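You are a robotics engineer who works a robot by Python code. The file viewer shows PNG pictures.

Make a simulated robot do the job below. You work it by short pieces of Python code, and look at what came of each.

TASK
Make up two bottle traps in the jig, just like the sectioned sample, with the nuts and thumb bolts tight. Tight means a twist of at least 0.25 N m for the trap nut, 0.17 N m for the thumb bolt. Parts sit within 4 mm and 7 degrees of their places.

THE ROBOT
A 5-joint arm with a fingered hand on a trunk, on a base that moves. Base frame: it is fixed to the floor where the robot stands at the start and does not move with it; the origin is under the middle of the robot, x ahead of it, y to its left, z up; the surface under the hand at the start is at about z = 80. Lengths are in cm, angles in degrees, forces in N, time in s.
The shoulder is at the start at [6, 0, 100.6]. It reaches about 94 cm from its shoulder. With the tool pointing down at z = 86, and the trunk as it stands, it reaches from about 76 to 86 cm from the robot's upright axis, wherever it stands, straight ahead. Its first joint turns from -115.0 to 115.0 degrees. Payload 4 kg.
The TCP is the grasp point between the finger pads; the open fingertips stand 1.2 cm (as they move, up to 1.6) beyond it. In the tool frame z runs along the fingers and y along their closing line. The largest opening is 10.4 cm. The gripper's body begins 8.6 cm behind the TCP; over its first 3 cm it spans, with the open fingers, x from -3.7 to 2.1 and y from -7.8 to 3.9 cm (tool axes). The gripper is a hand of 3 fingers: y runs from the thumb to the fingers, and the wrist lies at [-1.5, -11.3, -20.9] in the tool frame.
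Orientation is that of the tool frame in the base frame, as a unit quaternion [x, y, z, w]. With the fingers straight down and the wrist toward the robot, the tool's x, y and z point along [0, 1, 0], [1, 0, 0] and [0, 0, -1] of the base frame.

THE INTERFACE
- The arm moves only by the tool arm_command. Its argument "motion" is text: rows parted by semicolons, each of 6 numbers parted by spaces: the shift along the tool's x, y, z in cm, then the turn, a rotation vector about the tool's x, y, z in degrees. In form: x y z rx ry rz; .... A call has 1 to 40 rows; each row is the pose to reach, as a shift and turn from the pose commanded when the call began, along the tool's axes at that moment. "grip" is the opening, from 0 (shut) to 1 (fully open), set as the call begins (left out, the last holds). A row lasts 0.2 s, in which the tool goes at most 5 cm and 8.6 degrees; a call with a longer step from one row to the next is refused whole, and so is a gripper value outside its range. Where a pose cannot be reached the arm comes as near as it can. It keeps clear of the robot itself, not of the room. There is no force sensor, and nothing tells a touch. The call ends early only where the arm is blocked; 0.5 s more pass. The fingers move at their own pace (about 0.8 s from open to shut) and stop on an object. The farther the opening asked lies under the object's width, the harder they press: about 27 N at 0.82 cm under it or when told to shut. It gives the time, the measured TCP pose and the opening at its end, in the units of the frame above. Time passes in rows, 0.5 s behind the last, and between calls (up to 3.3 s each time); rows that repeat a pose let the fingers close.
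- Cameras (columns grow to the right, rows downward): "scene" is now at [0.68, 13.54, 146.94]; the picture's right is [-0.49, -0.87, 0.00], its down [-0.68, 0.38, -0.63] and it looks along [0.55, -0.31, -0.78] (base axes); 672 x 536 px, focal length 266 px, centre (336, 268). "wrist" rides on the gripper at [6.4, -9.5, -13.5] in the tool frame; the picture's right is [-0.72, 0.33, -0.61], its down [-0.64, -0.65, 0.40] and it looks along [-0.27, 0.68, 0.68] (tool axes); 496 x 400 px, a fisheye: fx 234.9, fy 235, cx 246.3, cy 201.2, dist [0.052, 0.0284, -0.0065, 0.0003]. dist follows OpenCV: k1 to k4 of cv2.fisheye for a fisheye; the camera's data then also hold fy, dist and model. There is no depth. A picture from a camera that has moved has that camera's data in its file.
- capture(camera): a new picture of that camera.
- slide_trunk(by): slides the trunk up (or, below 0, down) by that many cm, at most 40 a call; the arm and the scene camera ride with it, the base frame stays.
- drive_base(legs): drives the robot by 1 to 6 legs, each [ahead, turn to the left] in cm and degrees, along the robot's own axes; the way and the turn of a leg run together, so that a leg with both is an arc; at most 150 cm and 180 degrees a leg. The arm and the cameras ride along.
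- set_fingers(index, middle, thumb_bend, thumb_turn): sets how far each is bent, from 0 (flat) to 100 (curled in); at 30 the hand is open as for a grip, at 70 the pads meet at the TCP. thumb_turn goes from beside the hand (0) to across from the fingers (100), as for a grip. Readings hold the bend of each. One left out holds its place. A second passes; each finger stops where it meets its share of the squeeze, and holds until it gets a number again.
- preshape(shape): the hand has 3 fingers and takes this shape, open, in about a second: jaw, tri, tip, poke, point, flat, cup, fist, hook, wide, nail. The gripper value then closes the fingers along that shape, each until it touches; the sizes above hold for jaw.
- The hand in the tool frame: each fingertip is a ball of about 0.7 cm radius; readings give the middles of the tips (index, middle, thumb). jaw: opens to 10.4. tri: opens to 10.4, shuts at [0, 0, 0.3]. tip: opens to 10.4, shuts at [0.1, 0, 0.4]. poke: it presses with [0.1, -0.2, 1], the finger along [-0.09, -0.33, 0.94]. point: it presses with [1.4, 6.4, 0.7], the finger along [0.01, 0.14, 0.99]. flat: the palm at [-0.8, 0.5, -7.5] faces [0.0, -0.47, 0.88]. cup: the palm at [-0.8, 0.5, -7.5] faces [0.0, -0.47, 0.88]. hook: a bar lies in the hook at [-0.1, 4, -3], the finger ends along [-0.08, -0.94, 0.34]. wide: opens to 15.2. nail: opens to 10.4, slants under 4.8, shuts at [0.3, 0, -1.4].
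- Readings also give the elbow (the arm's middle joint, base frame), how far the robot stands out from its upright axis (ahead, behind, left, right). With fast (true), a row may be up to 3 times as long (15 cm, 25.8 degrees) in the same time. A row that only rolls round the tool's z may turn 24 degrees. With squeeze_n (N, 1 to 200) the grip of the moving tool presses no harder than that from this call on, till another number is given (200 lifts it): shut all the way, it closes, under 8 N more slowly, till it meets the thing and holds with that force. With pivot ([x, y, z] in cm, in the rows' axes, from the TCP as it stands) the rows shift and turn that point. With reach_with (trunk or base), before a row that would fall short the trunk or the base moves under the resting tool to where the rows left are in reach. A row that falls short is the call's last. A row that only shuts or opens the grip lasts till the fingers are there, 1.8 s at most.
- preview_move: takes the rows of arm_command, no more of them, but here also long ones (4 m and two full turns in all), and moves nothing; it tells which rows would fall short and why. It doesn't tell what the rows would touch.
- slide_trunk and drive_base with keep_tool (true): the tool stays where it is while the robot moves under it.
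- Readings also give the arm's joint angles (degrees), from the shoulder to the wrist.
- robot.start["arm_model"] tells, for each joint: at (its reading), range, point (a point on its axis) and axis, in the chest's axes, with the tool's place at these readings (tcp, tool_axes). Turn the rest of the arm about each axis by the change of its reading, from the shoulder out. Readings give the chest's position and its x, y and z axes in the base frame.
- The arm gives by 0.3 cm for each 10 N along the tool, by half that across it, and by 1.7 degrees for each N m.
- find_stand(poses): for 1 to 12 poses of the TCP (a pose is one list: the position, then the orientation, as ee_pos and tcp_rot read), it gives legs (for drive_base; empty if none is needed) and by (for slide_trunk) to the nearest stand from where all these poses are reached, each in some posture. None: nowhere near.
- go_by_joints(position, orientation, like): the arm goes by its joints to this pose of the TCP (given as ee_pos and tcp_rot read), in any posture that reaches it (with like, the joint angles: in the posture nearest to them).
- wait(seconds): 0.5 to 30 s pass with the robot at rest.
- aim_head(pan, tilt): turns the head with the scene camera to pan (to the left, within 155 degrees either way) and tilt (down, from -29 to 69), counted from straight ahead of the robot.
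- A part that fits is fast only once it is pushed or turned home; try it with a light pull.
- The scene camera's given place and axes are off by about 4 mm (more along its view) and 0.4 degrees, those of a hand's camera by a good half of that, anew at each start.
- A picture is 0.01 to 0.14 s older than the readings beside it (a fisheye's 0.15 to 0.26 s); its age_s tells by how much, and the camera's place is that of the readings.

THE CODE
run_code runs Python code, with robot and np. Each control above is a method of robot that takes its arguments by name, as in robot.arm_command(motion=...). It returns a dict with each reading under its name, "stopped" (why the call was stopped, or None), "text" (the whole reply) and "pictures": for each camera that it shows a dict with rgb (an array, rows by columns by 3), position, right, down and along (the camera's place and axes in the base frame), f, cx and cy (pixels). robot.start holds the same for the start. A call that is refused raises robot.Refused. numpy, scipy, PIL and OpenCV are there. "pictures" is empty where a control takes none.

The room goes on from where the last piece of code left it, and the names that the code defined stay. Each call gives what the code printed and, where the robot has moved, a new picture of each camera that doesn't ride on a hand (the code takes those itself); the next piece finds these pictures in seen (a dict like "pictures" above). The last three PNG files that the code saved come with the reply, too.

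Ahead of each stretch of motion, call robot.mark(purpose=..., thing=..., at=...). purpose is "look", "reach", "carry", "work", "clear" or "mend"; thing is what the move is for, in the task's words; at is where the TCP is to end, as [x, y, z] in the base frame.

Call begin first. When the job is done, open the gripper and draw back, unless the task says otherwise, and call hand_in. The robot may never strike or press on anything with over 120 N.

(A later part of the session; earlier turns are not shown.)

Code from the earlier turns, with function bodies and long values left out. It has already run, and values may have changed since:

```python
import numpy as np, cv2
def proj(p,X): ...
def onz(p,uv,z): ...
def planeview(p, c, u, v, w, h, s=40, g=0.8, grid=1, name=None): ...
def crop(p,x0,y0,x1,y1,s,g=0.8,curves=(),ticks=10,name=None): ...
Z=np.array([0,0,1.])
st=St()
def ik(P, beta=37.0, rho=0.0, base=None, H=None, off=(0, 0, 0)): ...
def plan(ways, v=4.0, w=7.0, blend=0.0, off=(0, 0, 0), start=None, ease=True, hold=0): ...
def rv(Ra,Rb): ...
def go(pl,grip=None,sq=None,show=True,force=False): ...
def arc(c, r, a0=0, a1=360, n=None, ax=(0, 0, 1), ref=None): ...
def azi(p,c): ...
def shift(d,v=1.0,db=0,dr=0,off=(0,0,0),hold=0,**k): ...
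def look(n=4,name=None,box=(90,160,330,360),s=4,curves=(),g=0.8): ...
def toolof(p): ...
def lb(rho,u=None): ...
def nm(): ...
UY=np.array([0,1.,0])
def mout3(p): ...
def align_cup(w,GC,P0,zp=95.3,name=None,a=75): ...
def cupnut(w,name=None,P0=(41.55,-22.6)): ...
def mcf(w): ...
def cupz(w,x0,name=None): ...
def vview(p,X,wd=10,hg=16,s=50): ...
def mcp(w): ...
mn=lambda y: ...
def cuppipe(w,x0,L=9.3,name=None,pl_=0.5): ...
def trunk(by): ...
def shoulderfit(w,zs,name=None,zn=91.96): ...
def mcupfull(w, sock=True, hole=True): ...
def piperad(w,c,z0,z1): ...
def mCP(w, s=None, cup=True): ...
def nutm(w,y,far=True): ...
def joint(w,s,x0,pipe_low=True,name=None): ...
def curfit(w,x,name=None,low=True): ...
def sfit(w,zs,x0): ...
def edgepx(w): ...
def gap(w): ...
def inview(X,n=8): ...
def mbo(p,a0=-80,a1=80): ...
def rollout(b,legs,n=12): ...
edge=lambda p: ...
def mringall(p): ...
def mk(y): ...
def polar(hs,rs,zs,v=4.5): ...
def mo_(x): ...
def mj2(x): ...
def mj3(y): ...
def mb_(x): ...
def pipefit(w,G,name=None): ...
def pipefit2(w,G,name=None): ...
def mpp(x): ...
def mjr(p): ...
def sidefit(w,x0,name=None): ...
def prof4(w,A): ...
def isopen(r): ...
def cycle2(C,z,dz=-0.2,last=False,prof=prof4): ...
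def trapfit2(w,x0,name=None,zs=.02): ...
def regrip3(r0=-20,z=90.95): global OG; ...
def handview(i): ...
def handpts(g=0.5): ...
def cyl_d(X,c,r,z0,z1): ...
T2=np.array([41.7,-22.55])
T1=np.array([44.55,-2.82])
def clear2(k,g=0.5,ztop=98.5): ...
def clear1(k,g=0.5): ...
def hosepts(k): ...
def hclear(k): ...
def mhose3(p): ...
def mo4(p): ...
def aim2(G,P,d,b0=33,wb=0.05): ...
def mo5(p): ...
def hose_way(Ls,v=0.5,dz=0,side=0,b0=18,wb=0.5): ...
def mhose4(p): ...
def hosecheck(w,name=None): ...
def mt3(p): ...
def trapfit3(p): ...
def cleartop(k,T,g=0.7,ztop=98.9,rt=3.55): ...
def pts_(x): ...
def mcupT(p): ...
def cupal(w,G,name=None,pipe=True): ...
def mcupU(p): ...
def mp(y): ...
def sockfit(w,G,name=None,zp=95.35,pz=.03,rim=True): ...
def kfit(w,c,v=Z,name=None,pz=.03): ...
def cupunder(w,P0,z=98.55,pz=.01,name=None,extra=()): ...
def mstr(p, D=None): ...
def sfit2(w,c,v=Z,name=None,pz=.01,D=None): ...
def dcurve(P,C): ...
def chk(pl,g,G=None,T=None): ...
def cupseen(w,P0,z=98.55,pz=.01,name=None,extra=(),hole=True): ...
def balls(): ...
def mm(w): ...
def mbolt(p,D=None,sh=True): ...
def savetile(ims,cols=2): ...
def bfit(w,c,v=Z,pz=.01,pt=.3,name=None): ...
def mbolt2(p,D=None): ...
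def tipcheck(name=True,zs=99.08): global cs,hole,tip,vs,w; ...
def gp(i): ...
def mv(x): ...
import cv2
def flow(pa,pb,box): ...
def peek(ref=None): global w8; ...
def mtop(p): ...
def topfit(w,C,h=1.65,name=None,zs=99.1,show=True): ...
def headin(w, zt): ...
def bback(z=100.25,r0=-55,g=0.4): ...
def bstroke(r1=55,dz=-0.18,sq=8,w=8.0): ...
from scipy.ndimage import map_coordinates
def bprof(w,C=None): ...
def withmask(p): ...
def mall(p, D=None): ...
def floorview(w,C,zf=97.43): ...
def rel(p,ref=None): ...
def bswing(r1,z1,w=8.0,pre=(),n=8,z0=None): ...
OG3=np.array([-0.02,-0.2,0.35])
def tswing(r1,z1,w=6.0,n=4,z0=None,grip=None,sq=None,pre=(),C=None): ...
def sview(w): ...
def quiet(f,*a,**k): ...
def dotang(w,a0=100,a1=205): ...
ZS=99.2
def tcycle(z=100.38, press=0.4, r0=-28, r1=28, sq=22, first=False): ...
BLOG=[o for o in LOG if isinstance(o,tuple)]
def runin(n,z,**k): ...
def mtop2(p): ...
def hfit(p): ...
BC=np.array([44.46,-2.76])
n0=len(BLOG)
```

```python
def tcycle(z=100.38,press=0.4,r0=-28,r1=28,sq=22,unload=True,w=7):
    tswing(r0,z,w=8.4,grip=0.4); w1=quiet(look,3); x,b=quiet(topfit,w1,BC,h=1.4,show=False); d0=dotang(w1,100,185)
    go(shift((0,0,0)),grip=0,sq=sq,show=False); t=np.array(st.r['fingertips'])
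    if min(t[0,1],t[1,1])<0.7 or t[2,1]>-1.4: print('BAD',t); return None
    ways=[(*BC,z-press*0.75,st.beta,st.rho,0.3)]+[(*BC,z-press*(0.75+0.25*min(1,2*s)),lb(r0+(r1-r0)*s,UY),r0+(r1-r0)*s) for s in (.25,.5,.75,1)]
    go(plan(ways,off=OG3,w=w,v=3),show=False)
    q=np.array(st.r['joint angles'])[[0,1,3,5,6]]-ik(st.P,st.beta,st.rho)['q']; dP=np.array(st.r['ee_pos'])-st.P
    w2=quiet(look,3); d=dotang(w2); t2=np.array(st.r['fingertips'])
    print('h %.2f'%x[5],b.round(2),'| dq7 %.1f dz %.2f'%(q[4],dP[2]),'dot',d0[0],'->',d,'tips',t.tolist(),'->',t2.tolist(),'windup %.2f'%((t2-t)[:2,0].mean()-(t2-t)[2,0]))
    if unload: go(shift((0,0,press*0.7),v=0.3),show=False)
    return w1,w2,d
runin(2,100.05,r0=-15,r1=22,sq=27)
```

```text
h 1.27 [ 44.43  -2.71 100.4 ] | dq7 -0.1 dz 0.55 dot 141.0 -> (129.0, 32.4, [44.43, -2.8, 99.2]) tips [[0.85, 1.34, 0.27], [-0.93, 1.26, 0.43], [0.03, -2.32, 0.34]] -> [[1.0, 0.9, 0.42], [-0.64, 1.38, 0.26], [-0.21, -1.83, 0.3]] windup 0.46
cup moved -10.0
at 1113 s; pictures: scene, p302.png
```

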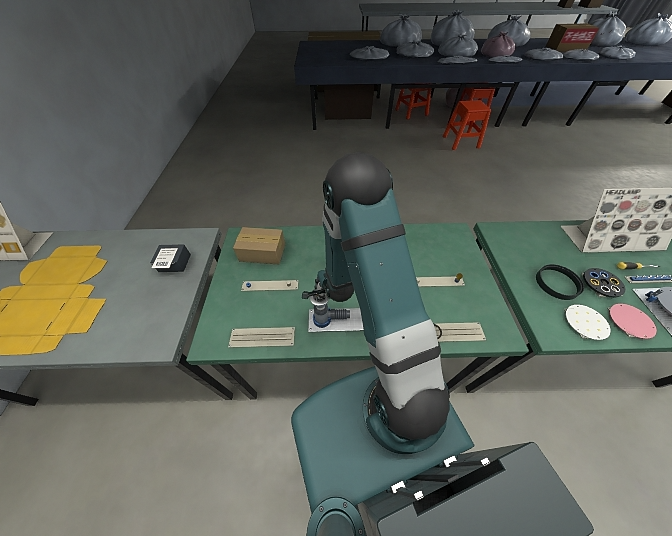

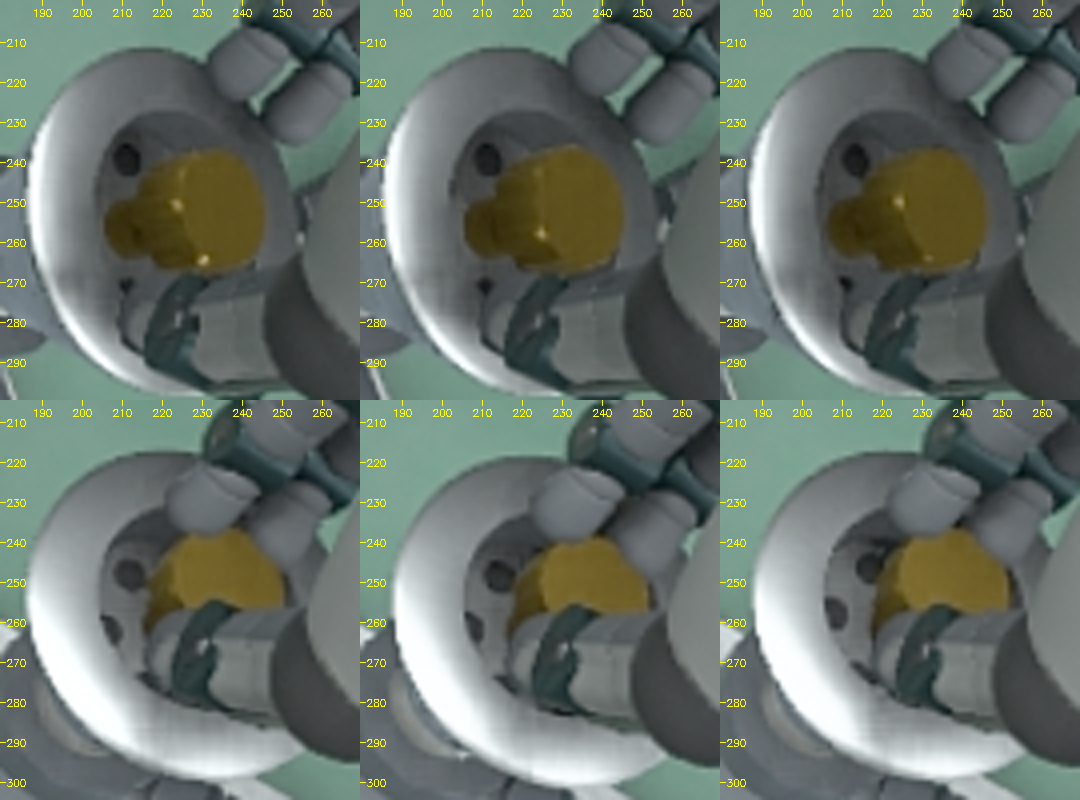

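```python
def state(tag):
    q=np.array(st.r['joint angles'])[[0,1,3,5,6]]-ik(st.P,st.beta,st.rho)['q']; dP=np.array(st.r['ee_pos'])-st.P
    w=quiet(look,3); t=np.array(st.r['fingertips']); Pt,Rt=toolof(w)
    print(tag,'rho %.0f'%st.rho,'dq',q.round(1),'dP',dP.round(2),'dot',dotang(w,115,205),'tips',t.tolist(),'wind %.2f'%(t[:2,0].mean()-t[2,0]),'ball z',(t@Rt.T+Pt)[:,2].round(2))
    return w
tswing(-14,100.1,w=8.4,grip=0.4); W=[state('open')]
go(shift((0,0,0)),grip=0,sq=200,show=False); W.append(state('shut'))
go(shift((0,0,-1.0),v=0.35),show=False); W.append(state('pressed'))
tswing(6,99.05,w=5,n=2); W.append(state('turn'))
savetile([crop(p,170,195,280,315,4,g=0.7) for p in W],2)
```

```text
open rho -14 dq [-0.3 -0.2 -0.1  0.2  0.2] dP [0.05 0.29 0.25] dot (169.0, 27.5, [44.35, -2.68, 99.2]) tips [[0.85, 2.78, 0.3], [-0.89, 2.79, 0.43], [0.03, -2.85, 0.33]] wind -0.05 ball z [100.2  100.33 100.28]
shut rho -14 dq [-0.3 -0.2 -0.   0.1  0.3] dP [0.03 0.32 0.24] dot (171.0, 19.1, [44.67, -2.57, 99.2]) tips [[0.91, 1.1, 0.38], [-0.93, 1.45, 0.36], [0.01, -1.7, 0.3]] wind -0.02 ball z [100.1  100.39 100.3 ]
pressed rho -14 dq [-0.1 -1.5  0.3  0.8  0.2] dP [0.03 0.22 0.92] dot (168.0, 18.1, [44.66, -2.69, 99.2]) tips [[0.94, 1.04, 0.32], [-0.9, 1.47, 0.34], [0.01, -1.7, 0.3]] wind 0.01 ball z [ 99.96 100.21 100.09]
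turn rho 6 dq [-0.  -1.6  0.3  0.9 -0.5] dP [0.06 0.1  0.94] dot (178.0, 22.5, [44.73, -2.99, 99.2]) tips [[0.9, 0.93, 0.37], [-0.97, 1.51, 0.3], [-0.23, -1.61, 0.19]] wind 0.20 ball z [100.06 100.03 100.16]
at 1120 s; pictures: scene, p303.png
```

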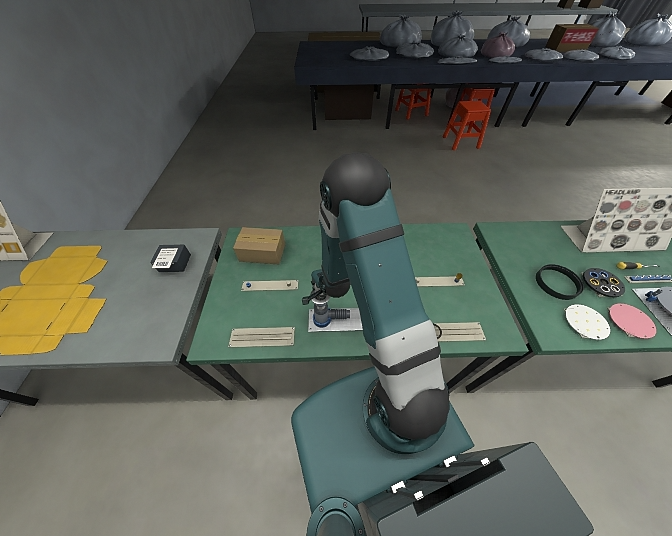

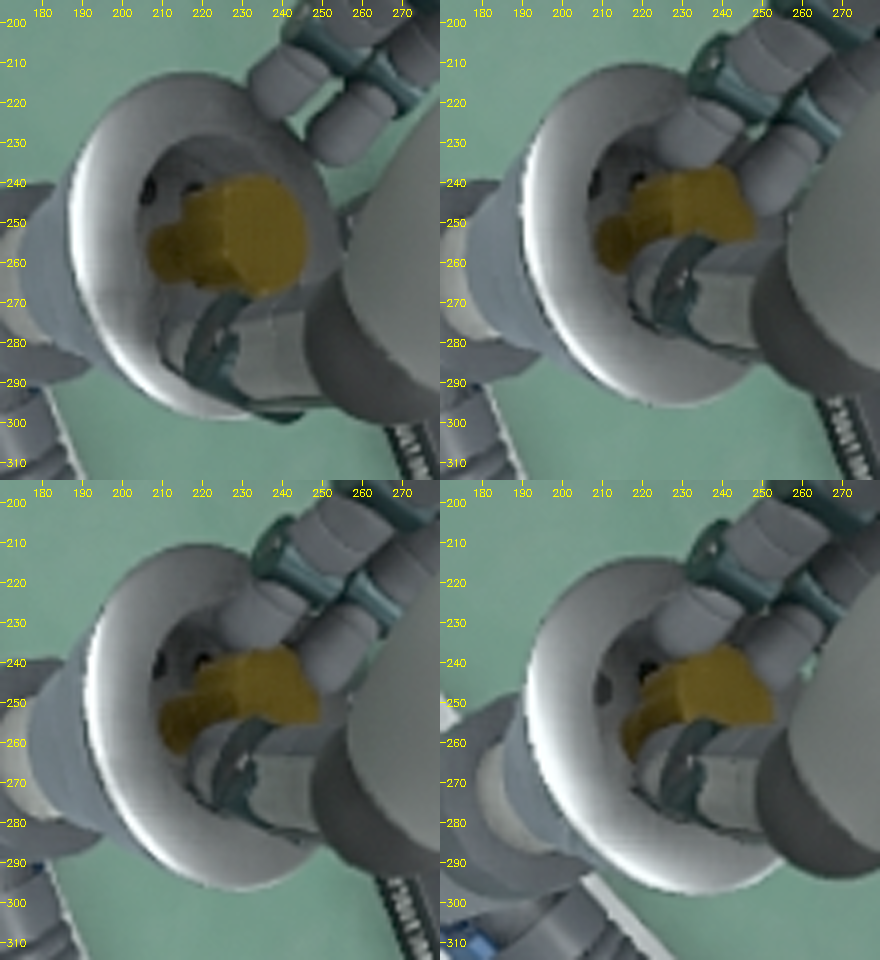

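```python
tswing(26,98.75,w=5,n=2,z0=98.85,pre=[(*BC,98.85,st.beta,st.rho,0.25)]); W.append(state('turn'))
savetile([crop(p,150,195,290,335,4,g=0.7) for p in W[-2:]],2)
```

```text
turn rho 26 dq [ 0.1 -1.8  0.3  0.9 -0.6] dP [ 0.21 -0.05  1.2 ] dot (171.0, 38.6, [44.7, -3.02, 99.2]) tips [[0.9, 0.93, 0.37], [-1.0, 1.42, 0.24], [-0.23, -1.61, 0.19]] wind 0.18 ball z [100.11  99.71  99.94]
at 1122 s; pictures: scene, p304.png
```

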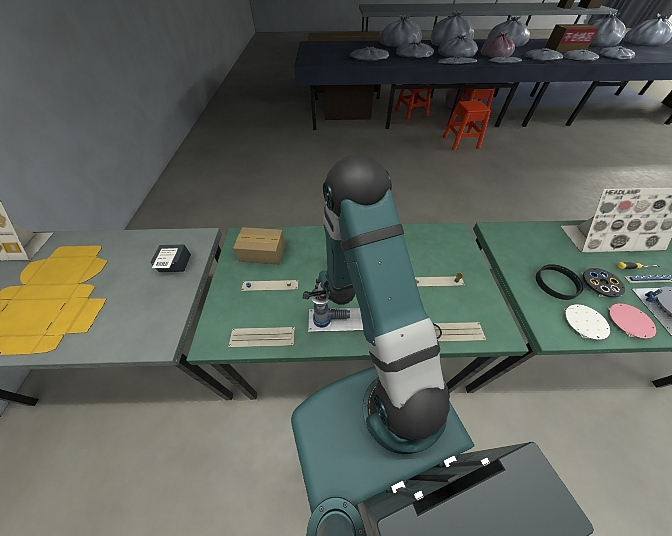

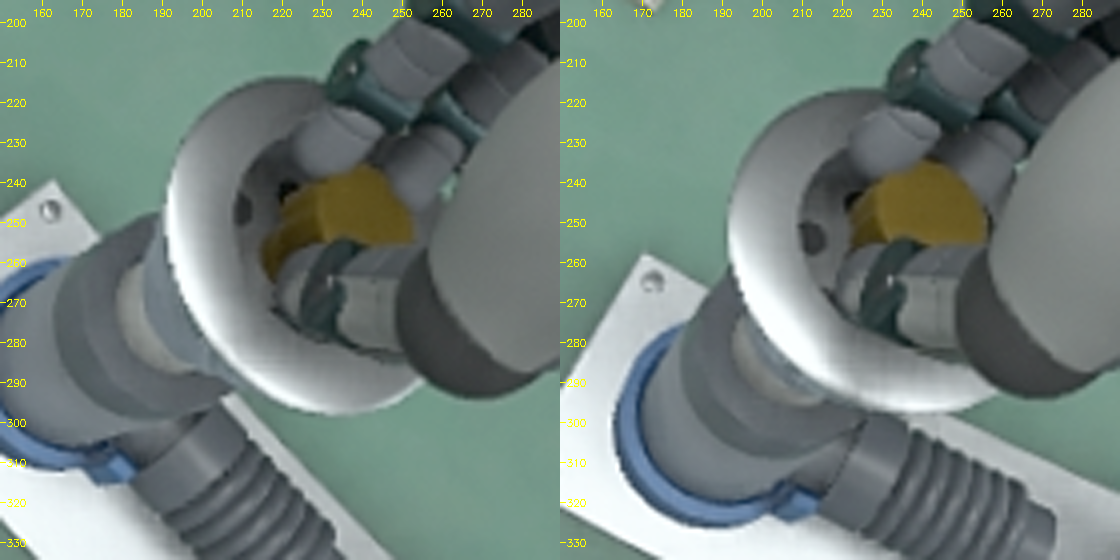

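```python
def sview(w,s=60):
    c,v,_=quiet(sfit2,w,np.array([*BC,ZS]),Z,pz=.01); A=planeview(w,c-v*1.668,np.array([0,-1.,0]),np.array([1.,0,0]),6,6,s=s,g=0.6).copy()
    for a in range(90,241,10):
        for r,col in ((1.5,(255,0,0) if a%30==0 else (0,255,255)),):
            cv2.circle(A,(int(A.shape[1]/2+s*r*np.cos(np.radians(a))),int(A.shape[0]/2-s*r*np.sin(np.radians(a)))),1,col,-1)
    return A
savetile([sview(p) for p in [BLOG[-2][1],BLOG[-1][0],BLOG[-1][1]]+W[:1]+W[2:]],4)
```

```text
at 1122 s; pictures: p305.png
```

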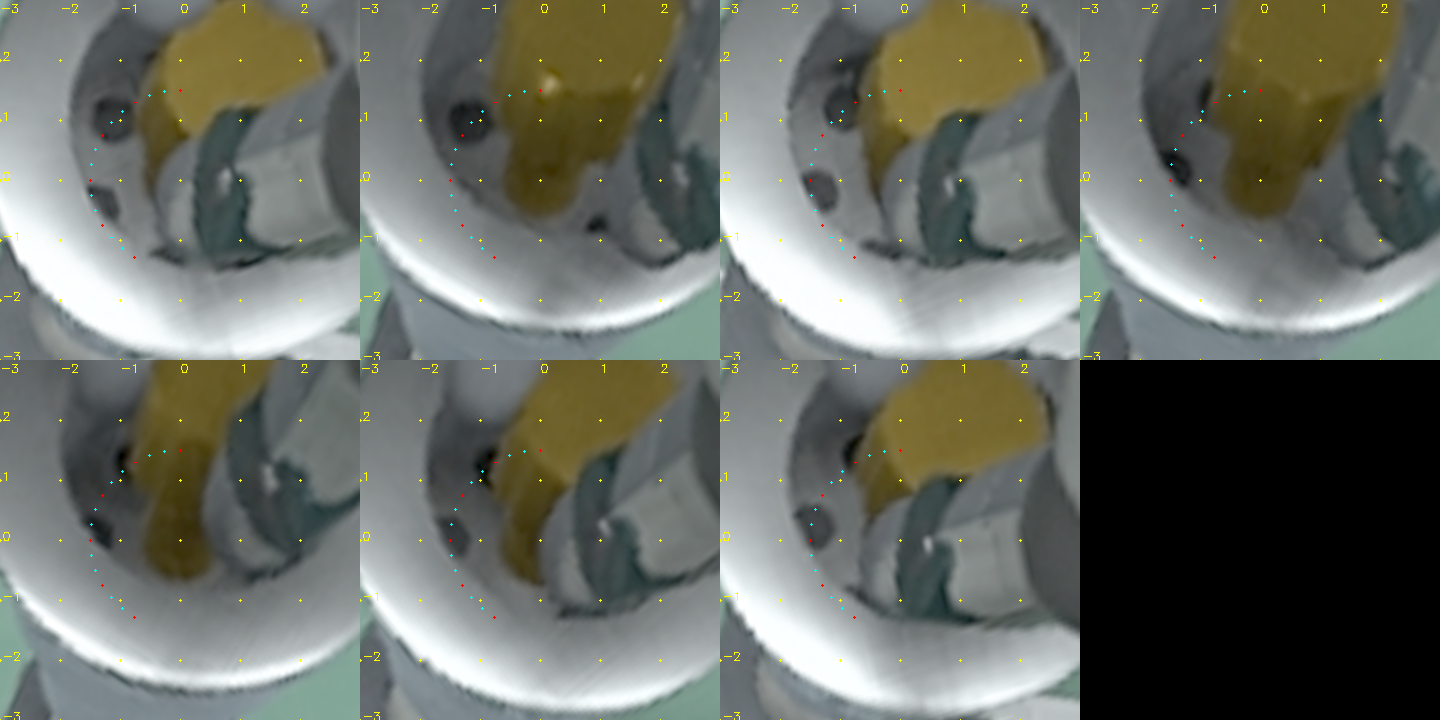

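```python
go(shift((0,0,1.15),v=0.4),show=False); W.append(state('eased'))
savetile([sview(p,80) for p in W[-2:]],2)
```

```text
eased rho 26 dq [-0.1 -0.5 -0.   0.5 -0.2] dP [0.15 0.26 0.26] dot (169.0, 41.6, [44.55, -2.92, 99.2]) tips [[0.9, 0.93, 0.37], [-0.98, 1.51, 0.26], [-0.23, -1.61, 0.19]] wind 0.19 ball z [100.37  99.95 100.22]
at 1123 s; pictures: scene, p306.png
```

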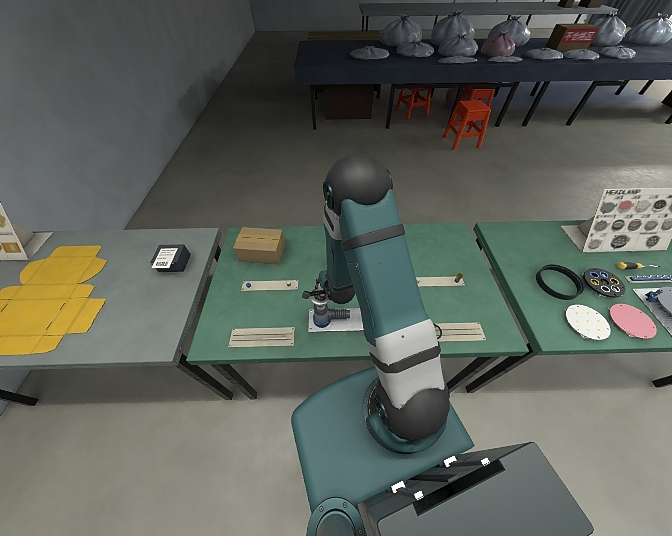

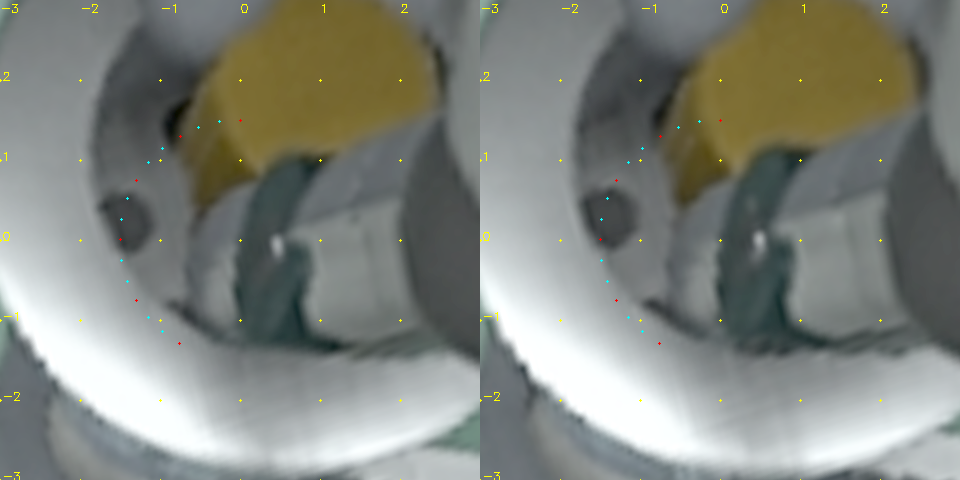

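```python
st.P=st.P+np.array([0.05,0.25,0.22])
tswing(-14,100.42,w=8.4,grip=0.4); W=[state('open')]
x,b=topfit(W[0],BC,h=1.3,name=nm()); Pt,Rt=toolof(W[0]); print('grip centre',(Pt+Rt@OG3).round(2),'rot err',rv(st.R,Rt).round(2))
```

```text
open rho -14 dq [ 0.1 -0.2 -0.2  0.6 -0.1] dP [ 0.1  -0.12  0.16] dot (169.0, 25.3, [44.42, -2.76, 99.2]) tips [[0.99, 2.81, 0.47], [-0.88, 2.84, 0.28], [0.04, -2.92, 0.34]] wind 0.01 ball z [100.24 100.71 100.54]
fit [44.477 -2.755 99.148  0.203  0.363  1.303 -0.066  0.004] sd [0.069 0.008 0.083 0.482 0.373 0.033 0.015 0.018] n 59 med 0.12 per curve [(12, 13), (0, 12), (7, 7), (0, 7), (6, 6), (0, 6), (13, 14), (8, 10), (5, 5), (0, 5)]
rim [44.48 -2.75 99.15] v [ 0.006 -0.004  1.   ] bolt over rim 1.303 side -0.07 top [ 44.47  -2.82 100.45] az -17
grip centre [ 44.54  -2.8  100.52] rot err [-0.12  0.23  0.03]
at 1126 s; pictures: scene, p307.png
```

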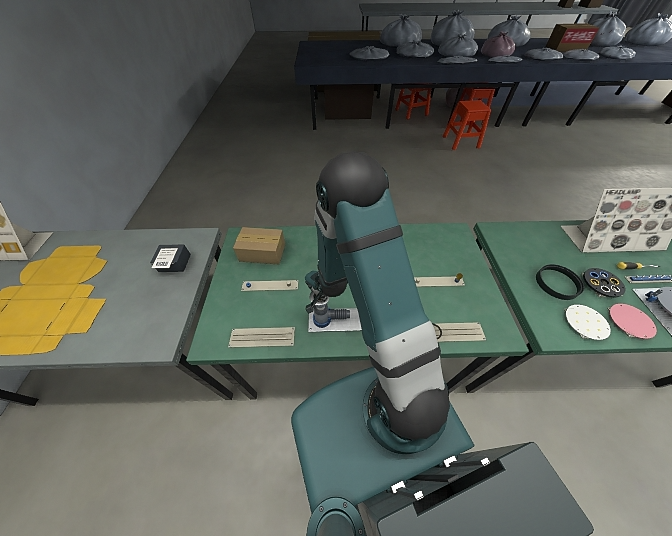

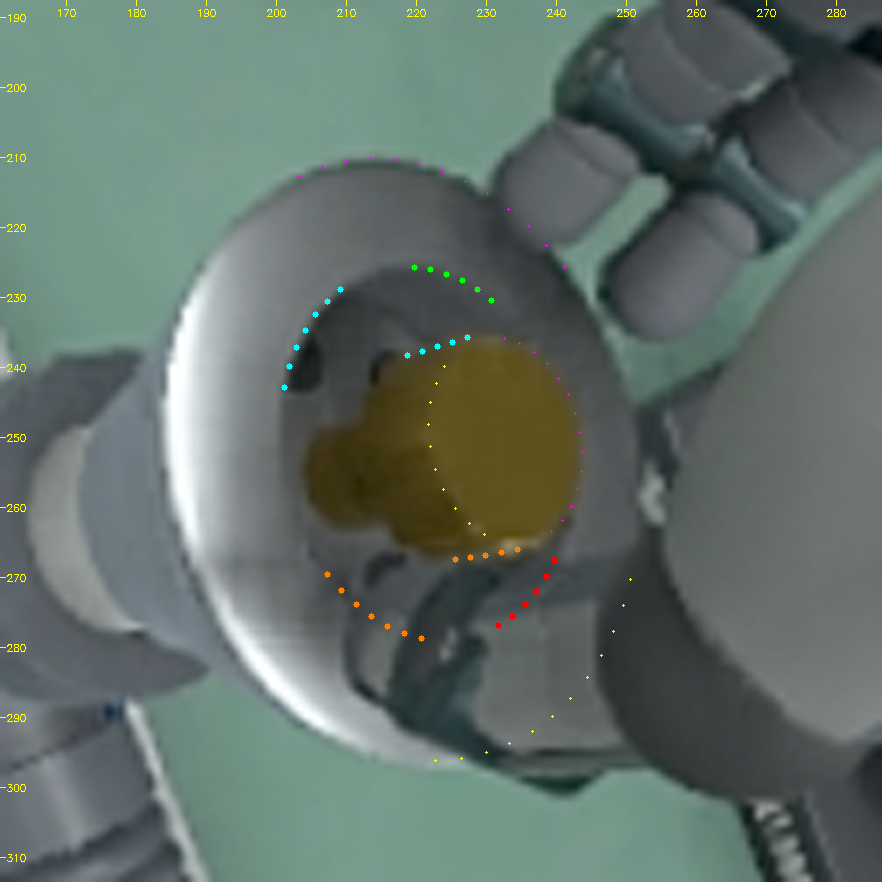

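```python
BC=np.array([44.42,-2.74])
go(plan([(*BC,100.28,st.beta,st.rho,0.3)],off=OG3),show=False)
go(shift((0,0,0)),grip=0,sq=200,show=False); W.append(state('shut'))
go(shift((0,0,-1.5),v=0.4),show=False); W.append(state('pressed'))
tswing(5,98.75,w=5,n=2); W.append(state('turn'))
tswing(22,98.75,w=5,n=2); W.append(state('turn'))
savetile([sview(p) for p in W[1:]]+[crop(p,175,200,275,300,3.6,g=0.7) for p in W[1:]],4)
```

```text
shut rho -14 dq [ 0.1 -0.  -0.3  0.4 -0.1] dP [ 0.03 -0.05 -0.01] dot (164.0, 25.3, [44.7, -2.52, 99.2]) tips [[0.87, 1.46, 0.36], [-1.0, 1.37, 0.28], [-0.05, -1.59, 0.21]] wind -0.01 ball z [100.17 100.53 100.47]
pressed rho -14 dq [ 0.1 -1.7  0.4  1.1  0. ] dP [ 0.1  -0.13  1.04] dot (168.0, 23.5, [44.54, -2.52, 99.2]) tips [[1.02, 1.51, 0.32], [-1.06, 1.29, 0.23], [-0.05, -1.59, 0.21]] wind 0.03 ball z [ 99.75 100.14  99.99]
turn rho 5 dq [ 0.1 -1.5  0.5  0.5 -0.5] dP [-0.08 -0.08  1.04] dot (172.0, 28.4, [44.66, -2.67, 99.2]) tips [[0.99, 1.35, 0.27], [-1.02, 1.46, 0.27], [-0.53, -1.43, 0.15]] wind 0.52 ball z [99.88 99.79 99.9 ]
turn rho 22 dq [ 0.6 -1.6  0.5  0.2 -1.4] dP [ 0.14 -0.45  1.2 ] dot (136.0, 20.2, [44.26, -2.71, 99.2]) tips [[1.04, 1.3, 0.3], [-0.97, 1.6, 0.3], [-0.83, -1.29, 0.2]] wind 0.86 ball z [100.17  99.72  99.79]
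at 1133 s; pictures: scene, p308.png
```

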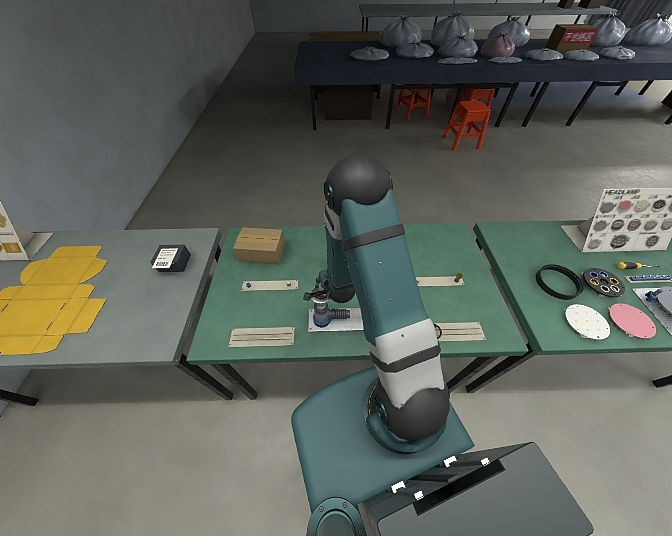

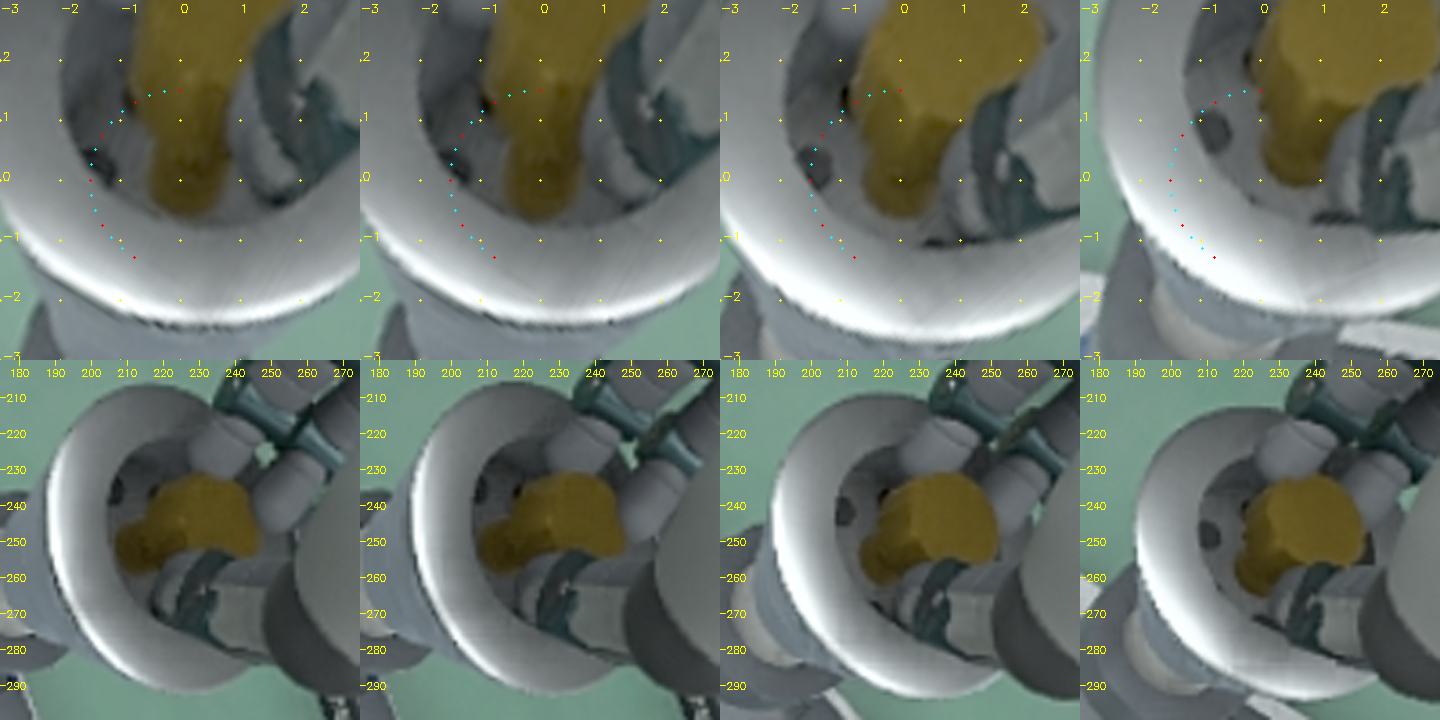

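```python
go(shift((0,0,1.35),v=0.35),show=False); W.append(state('eased'))
robot.mark(purpose='clear',thing='thumb bolt',at=list((st.P+[0,0,3]).round(1)))
go(shift((0,0,0.3),v=0.2),grip=0.45,show=False); W.append(state('open'))
savetile([crop(p,140,195,290,345,4,g=0.7) for p in W[-2:]],2)
```

```text
eased rho 22 dq [ 0.3 -0.1  0.1 -0.1 -0.5] dP [ 0.02 -0.16  0.01] dot (159.0, 37.4, [44.53, -2.7, 99.2]) tips [[1.11, 1.39, 0.27], [-0.99, 1.58, 0.46], [-0.69, -1.34, 0.08]] wind 0.75 ball z [100.45  99.78 100.21]
open rho 22 dq [-0.  -0.1  0.1 -0.1  0. ] dP [-0.03  0.04  0.07] dot (166.0, 44.5, [44.43, -2.84, 99.2]) tips [[0.92, 3.03, 0.45], [-0.84, 3.0, 0.35], [-0.1, -3.29, 0.31]] wind 0.14 ball z [100.54 100.22 100.42]
at 1138 s; pictures: scene, p309.png
```

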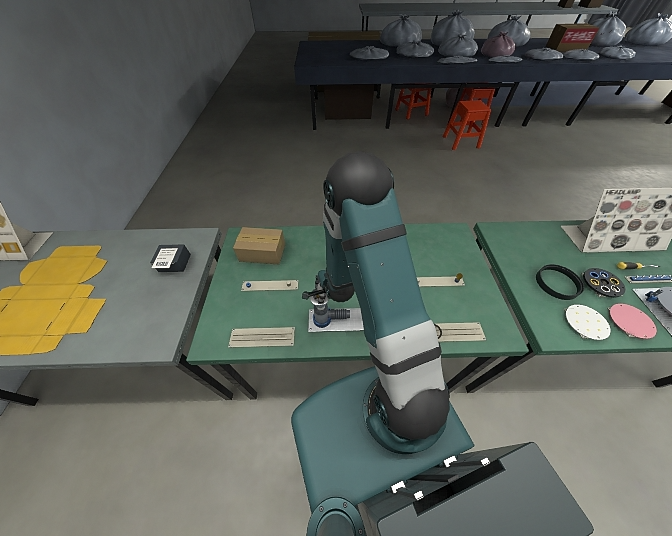

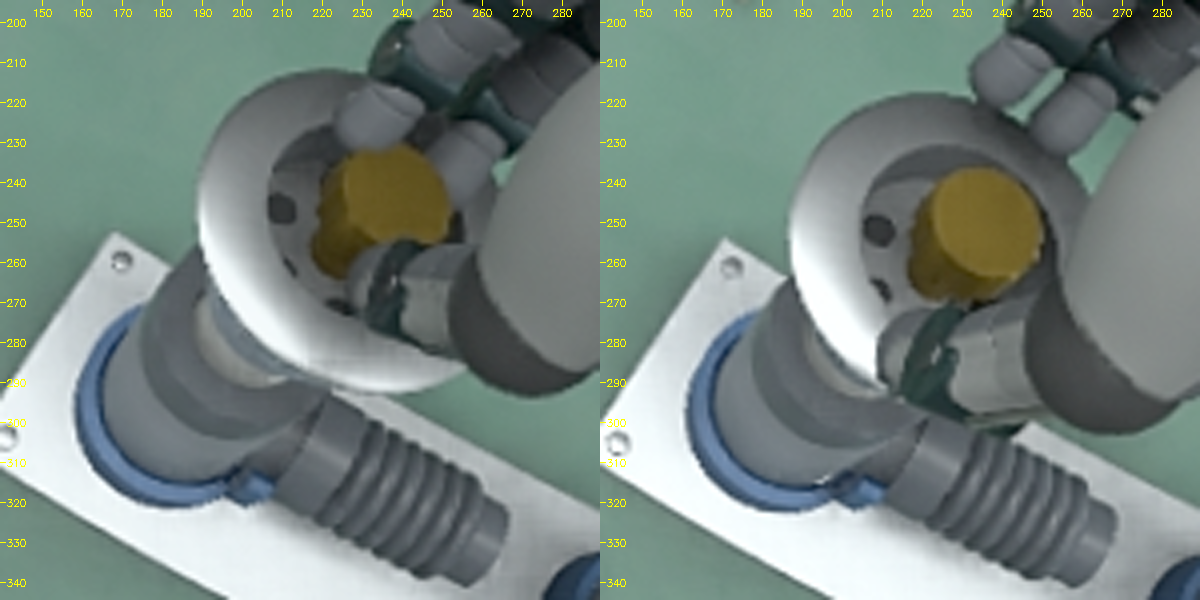

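```python
robot.mark(purpose='work',thing='thumb bolt',at=[44.4,-2.7,100.7])
tswing(-10,100.38,w=8.4); W=[state('open')]
go(shift((0,0,0)),grip=0,sq=200,show=False); W.append(state('shut'))
go(shift((0,0,-1.15),v=0.4),show=False); W.append(state('pressed'))
tswing(8,99.2,w=5,n=2); W.append(state('turn'))
tswing(24,99.2,w=5,n=2); W.append(state('turn'))
def sview(w,s=60):
    best_=None
    for dx,dy in ((0,0),(.3,-.4),(.3,.2)):
        c,v,_=quiet(sfit2,w,np.array([BC[0]+dx,BC[1]+dy,ZS]),Z,pz=.01)
        uv=proj(w,arc(c,3.555,azi(w,c)+60,azi(w,c)+200,ax=v,n=30)); L=np.asarray(w['rgb'],float); g=L[...,1]-(L[...,0]+L[...,2])/2
        uv2=proj(w,arc(c,3.75,azi(w,c)+60,azi(w,c)+200,ax=v,n=30)); uv1=proj(w,arc(c,3.35,azi(w,c)+60,azi(w,c)+200,ax=v,n=30))
        sc=np.abs(map_coordinates(g,[uv2[:,1],uv2[:,0]],order=1)-map_coordinates(g,[uv1[:,1],uv1[:,0]],order=1)).mean()
        if best_ is None or sc>best_[0]: best_=(sc,c,v)
    _,c,v=best_
    A=planeview(w,c-v*1.668,np.array([0,-1.,0]),np.array([1.,0,0]),6,6,s=s,g=0.6).copy()
    for a in range(90,241,10): cv2.circle(A,(int(A.shape[1]/2+s*1.5*np.cos(np.radians(a))),int(A.shape[0]/2-s*1.5*np.sin(np.radians(a)))),1,(255,0,0) if a%30==0 else (0,255,255),-1)
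    return A
savetile([sview(p) for p in W[1:]]+[crop(p,175,200,275,300,3.6,g=0.7) for p in W[1:]],4)
```

```text
open rho -10 dq [ 0.1  0.1 -0.1 -0.3 -0.1] dP [-0.01  0.09 -0.03] dot (168.0, 30.9, [44.41, -2.67, 99.2]) tips [[0.92, 3.03, 0.45], [-0.84, 3.0, 0.35], [-0.1, -3.29, 0.31]] wind 0.14 ball z [100.16 100.45 100.4 ]
shut rho -10 dq [ 0.1  0.2 -0.1 -0.3  0. ] dP [-0.01  0.08 -0.06] dot (165.0, 29.6, [44.48, -2.61, 99.2]) tips [[1.02, 1.23, 0.41], [-0.93, 1.35, 0.46], [0.16, -1.6, 0.26]] wind -0.12 ball z [100.14 100.3  100.38]
pressed rho -10 dq [ 0.1 -1.5  0.4  0.6  0. ] dP [0.09 0.01 0.93] dot (167.0, 28.2, [44.59, -2.64, 99.2]) tips [[0.99, 1.17, 0.29], [-0.89, 1.32, 0.3], [-0.01, -1.66, 0.25]] wind 0.06 ball z [100.08 100.28 100.2 ]
turn rho 8 dq [ 0.2 -1.5  0.2  1.1 -0.5] dP [ 0.07 -0.03  0.86] dot (161.0, 29.7, [44.6, -2.8, 99.2]) tips [[0.95, 1.12, 0.26], [-0.87, 1.49, 0.36], [-0.31, -1.77, 0.23]] wind 0.35 ball z [100.22  99.97 100.13]
turn rho 24 dq [ 0.1 -1.4  0.2  0.8 -0.7] dP [ 0.13 -0.17  0.85] dot (157.0, 32.4, [44.75, -2.93, 99.2]) tips [[1.06, 1.1, 0.29], [-0.87, 1.49, 0.36], [-0.66, -1.59, 0.2]] wind 0.76 ball z [100.4   99.85 100.03]
at 1146 s; pictures: scene, p310.png
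```

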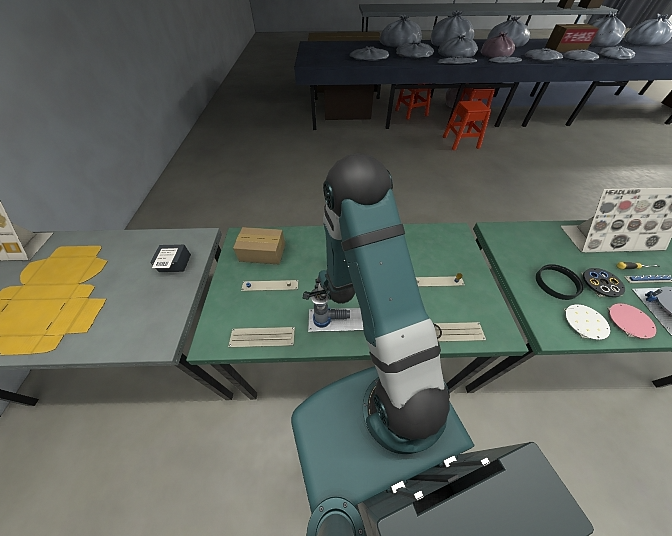

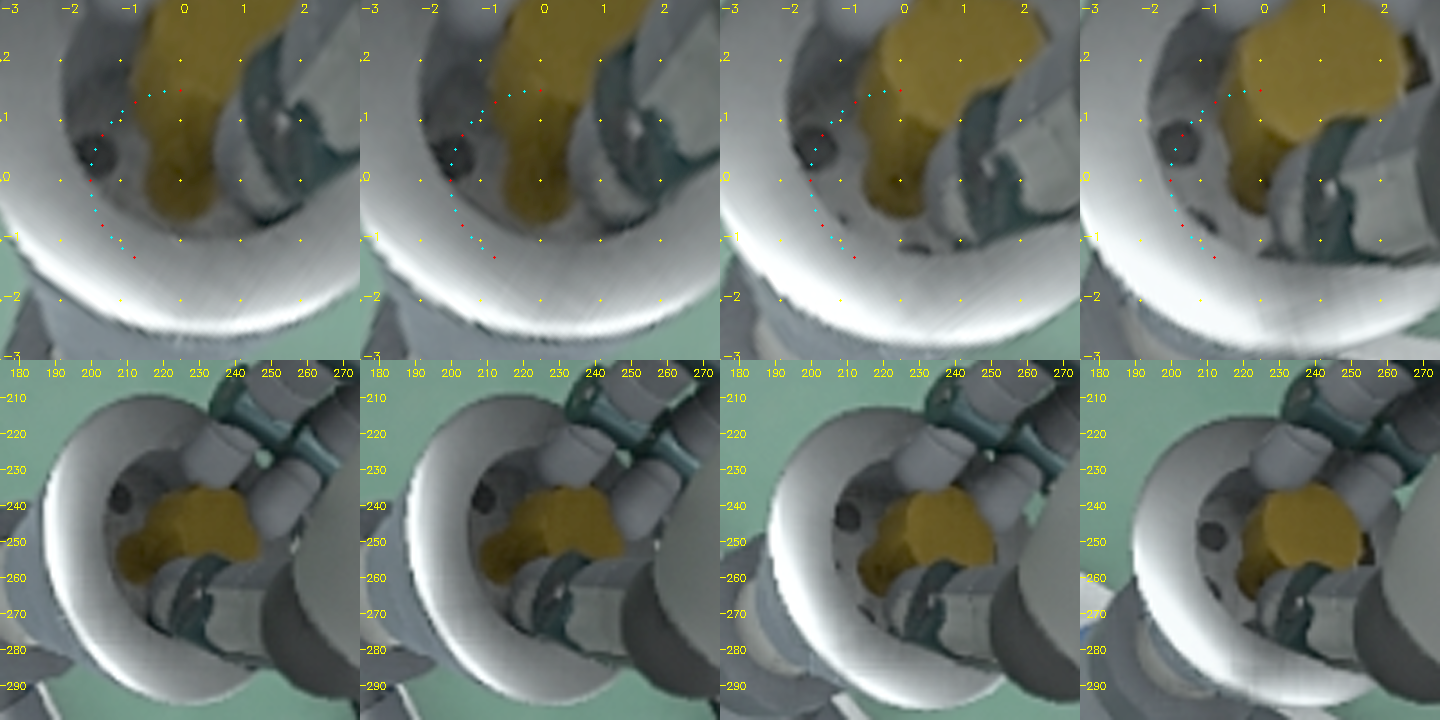

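```python
go(shift((0,0,1.1),v=0.35),show=False)
robot.mark(purpose='clear',thing='thumb bolt',at=list((st.P+[0,0,3]).round(1)))
go(shift((0,0,0.35),v=0.2),grip=0.5,show=False); w=state('open')
K2=np.array([31.8,-45.1,81.35]); OFFK2=np.array([-0.02,-0.15,0.36])
c0=st.P+st.R@OFFK2
pl=plan([(c0[0],c0[1],c0[2]+3.5,st.beta,st.rho,2.0),(40,-22,105.5,37,0,4.5),(33,-41,97,37,0,4.5),(K2[0],K2[1],85.0,37,0,2.5)],off=OFFK2,blend=2.5)
for k in pl: print(k['P'].round(1),k['q'].round(0),k['ok'],round(cleartop(k,T1,0.78,100.6),1),round(cleartop(k,T2,0.78,98.6),1))
```

```text
open rho 24 dq [ 0.1 -0.1 -0.1 -0.1 -0.1] dP [ 0.07 -0.02 -0.03] dot (160.0, 43.8, [44.63, -2.79, 99.2]) tips [[0.96, 3.27, 0.4], [-0.9, 3.22, 0.44], [-0.07, -3.44, 0.27]] wind 0.10 ball z [100.95 100.43 100.78]
[ 44.6  -2.8 101.5] [ -1.  40. 136. -35.  24.] True 0.4 14.3
[ 44.6  -2.8 103. ] [ -1.  37. 137. -33.  24.] True 1.2 14.8
[ 44.1  -5.1 104.7] [  2.  33. 139. -31.  21.] True 3.1 13.6
[ 43.1  -9.4 105. ] [  7.  31. 142. -31.  16.] True 4.5 9.8
[ 42.1 -13.7 105.3] [ 13.  29. 144. -31.  10.] True 7.8 6.7
[ 41.1 -18.  105.6] [ 19.  28. 145. -30.   5.] True 11.8 5.8
[ 40.  -22.2 105.5] [ 25.  27. 145. -29.   1.] True 16.0 5.8
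[ 38.6 -26.1 104. ] [ 31.  31. 144. -32.   0.] True 19.7 4.3
[ 37.2 -29.9 102.3] [ 37.  34. 143. -35.   0.] True 21.0 5.1
[ 35.8 -33.7 100.6] [ 43.  38. 141. -37.   0.] True 22.5 8.6
[ 34.4 -37.6  98.9] [ 49.  42. 139. -38.   0.] True 24.2 11.8
[ 33.2 -40.8  97. ] [ 53.  46. 135. -38.   0.] True 25.8 12.8
[ 32.8 -42.   94.6] [ 55.  51. 132. -40.   0.] True 26.1 11.6
[ 32.6 -42.8  92.3] [ 56.  55. 129. -42.   0.] True 26.3 10.6
[ 32.4 -43.6  90. ] [ 57.  60. 126. -43.   0.] True 26.8 10.1
[ 32.1 -44.4  87.7] [ 58.  64. 123. -44.   0.] True 27.4 10.1
[ 32.  -45.   85.9] [ 58.  67. 120. -44.   0.] True 27.9 10.5
[ 31.9 -45.2  85.4] [ 59.  68. 119. -44.   0.] True 28.1 10.6
at 1151 s; pictures: scene
```

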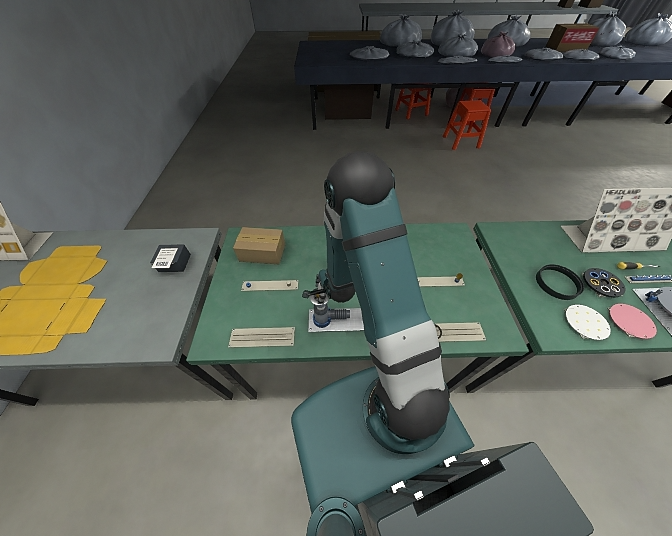

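```python
robot.mark(purpose='reach',thing='black gasket',at=[31.8,-45.1,81.7])
go(pl,grip=0.76,sq=10,show=False)
w=look(4); c,v,G=kfit(w,K2,name=nm())
```

```text
tool [ 31.98 -45.16  85.34] minus cmd [ 0.07  0.04 -0.02] [0.06 0.1  0.15] tips [[0.87, 4.66, 0.39], [-0.88, 4.78, 0.38], [0.07, -4.66, 0.3]]
fit [ 31.807 -45.379  81.256   3.404   2.785   0.35    0.529   0.497] sd [0.009 0.029 0.051 0.001 0.001 0.    0.281 0.195] n 77 med 0.1 per curve [(18, 25), (18, 25), (17, 21), (16, 21)]
ring [ 31.81 -45.38  81.08] v [ 0.009 -0.009  1.   ] {'c': array([-0.277,  0.053,  4.257]), 'v': array([-0.   ,  0.011, -1.   ])} tips r,z [(np.float64(4.71), np.float64(3.92)), (np.float64(4.72), np.float64(3.93)), (np.float64(4.77), np.float64(3.91))]
at 1155 s; pictures: scene, p311.png
```

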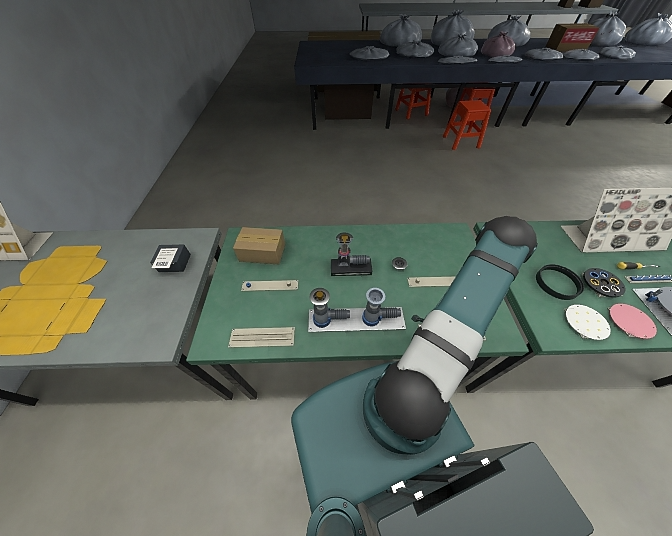

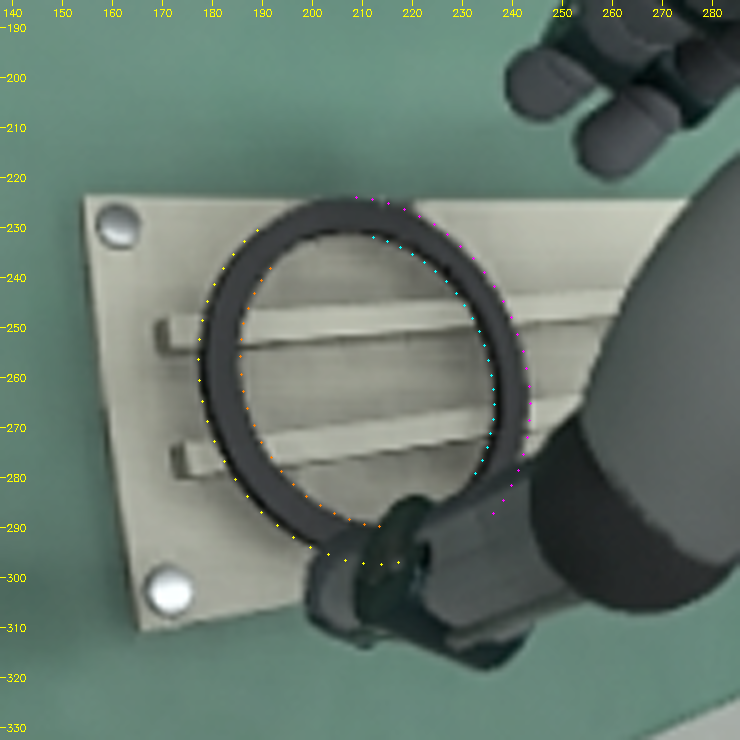

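```python
wh=w
c1,v1,G1=kfit(w,c,pz=1.0)
for u in [(171,247.5),(260,242.5),(171,254),(260,248),(174,273),(250,263),(174,279),(248,269)]: print(u,onz(w,u,81.1)[0].round(2))
print('plate',[onz(w,u,80.25)[0].round(2) for u in [(154,223.5),(165.5,311),(270,224.5)]])
for rho in (0,-8,-14):
    k=ik([c[0],c[1],81.3],lb(rho,UY),rho,off=OFFK2)
    for y in (4.7,4.0):
        t=np.array([[.87,y,.39],[-.88,y,.38],[0,-y,.3]])@k['R'].T+k['P']; print(rho,y,t.round(2).tolist())
```

```text
fit [ 31.816 -45.411  81.202   3.405   2.785   0.35    0.212   0.517] sd [0.009 0.028 0.05  0.001 0.001 0.    0.277 0.196] n 77 med 0.1 per curve [(18, 25), (18, 25), (17, 21), (16, 21)]
ring [ 31.81 -45.41  81.03] v [ 0.009 -0.004  1.   ] {'c': array([-0.292,  0.084,  4.312]), 'v': array([ 0.004,  0.007, -1.   ])} tips r,z [(np.float64(4.69), np.float64(3.96)), (np.float64(4.71), np.float64(3.96)), (np.float64(4.78), np.float64(3.98))]
(171, 247.5) [ 33.66 -41.72  81.1 ]
(260, 242.5) [ 32.2  -51.85  81.1 ]
(171, 254) [ 33.13 -41.56  81.1 ]
(260, 248) [ 31.62 -51.57  81.1 ]
(174, 273) [ 31.54 -41.36  81.1 ]
(250, 263) [ 30.44 -49.51  81.1 ]
(174, 279) [ 31.07 -41.21  81.1 ]
(248, 269) [ 29.94 -49.    81.1 ]
plate [array([ 36.18, -41.09,  80.25]), array([ 28.78, -40.02,  80.25]), array([ 34.09, -55.4 ,  80.25])]
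0 4.7 [[35.68, -48.43, 81.27], [34.36, -49.59, 81.28], [28.82, -41.95, 81.36]]
0 4.0 [[35.21, -47.91, 81.27], [33.9, -49.06, 81.28], [29.28, -42.47, 81.36]]
-8 4.7 [[36.02, -47.94, 81.2], [34.86, -49.24, 81.35], [28.42, -42.34, 81.36]]
-8 4.0 [[35.5, -47.47, 81.2], [34.34, -48.77, 81.35], [28.94, -42.8, 81.36]]
-14 4.7 [[36.23, -47.54, 81.14], [35.21, -48.93, 81.41], [28.15, -42.66, 81.36]]
-14 4.0 [[35.67, -47.13, 81.14], [34.65, -48.52, 81.41], [28.72, -43.08, 81.36]]
at 1155 s; pictures: none, as the robot has not moved
```

```python
go(plan([(c[0]-0.03,c[1]+0.05,83,37,0,1.2),(c[0]-0.03,c[1]+0.05,81.25,37,0,0.8)],off=OFFK2,blend=0.5),show=False)
w=look(4); c2,v2,G2=kfit(w,c,pz=1.0,name=nm())
# triangulate from the two views
a0,a1=wh['position'],w['position']; d0=c1-a0; d1=c2-a1
t=np.linalg.lstsq(np.c_[d0,-d1],a1-a0,rcond=None)[0]; print('tri',(a0+t[0]*d0).round(2),(a1+t[1]*d1).round(2))
```

```text
tool [ 31.96 -45.56  81.7 ] minus cmd [ 0.07 -0.13  0.09] [ 0.04 -0.01 -0.04] tips [[0.87, 4.66, 0.39], [-0.88, 4.78, 0.38], [0.07, -4.66, 0.3]]
fit [ 31.894 -45.315  81.396   3.405   2.785   0.35   -0.705  -0.264] sd [0.013 0.036 0.055 0.001 0.001 0.    0.252 0.266] n 63 med 0.1 per curve [(12, 25), (17, 25), (11, 21), (15, 21)]
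ring [ 31.9  -45.32  81.22] v [-0.005  0.012  1.   ] {'c': array([ 0.11 , -0.221,  0.48 ]), 'v': array([ 0.005, -0.013, -1.   ])} tips r,z [(np.float64(4.94), np.float64(0.03)), (np.float64(5.1), np.float64(0.03)), (np.float64(4.44), np.float64(0.24))]
tri [ 31.77 -45.05  81.58] [ 31.86 -45.04  81.58]
at 1156 s; pictures: scene, p312.png
```

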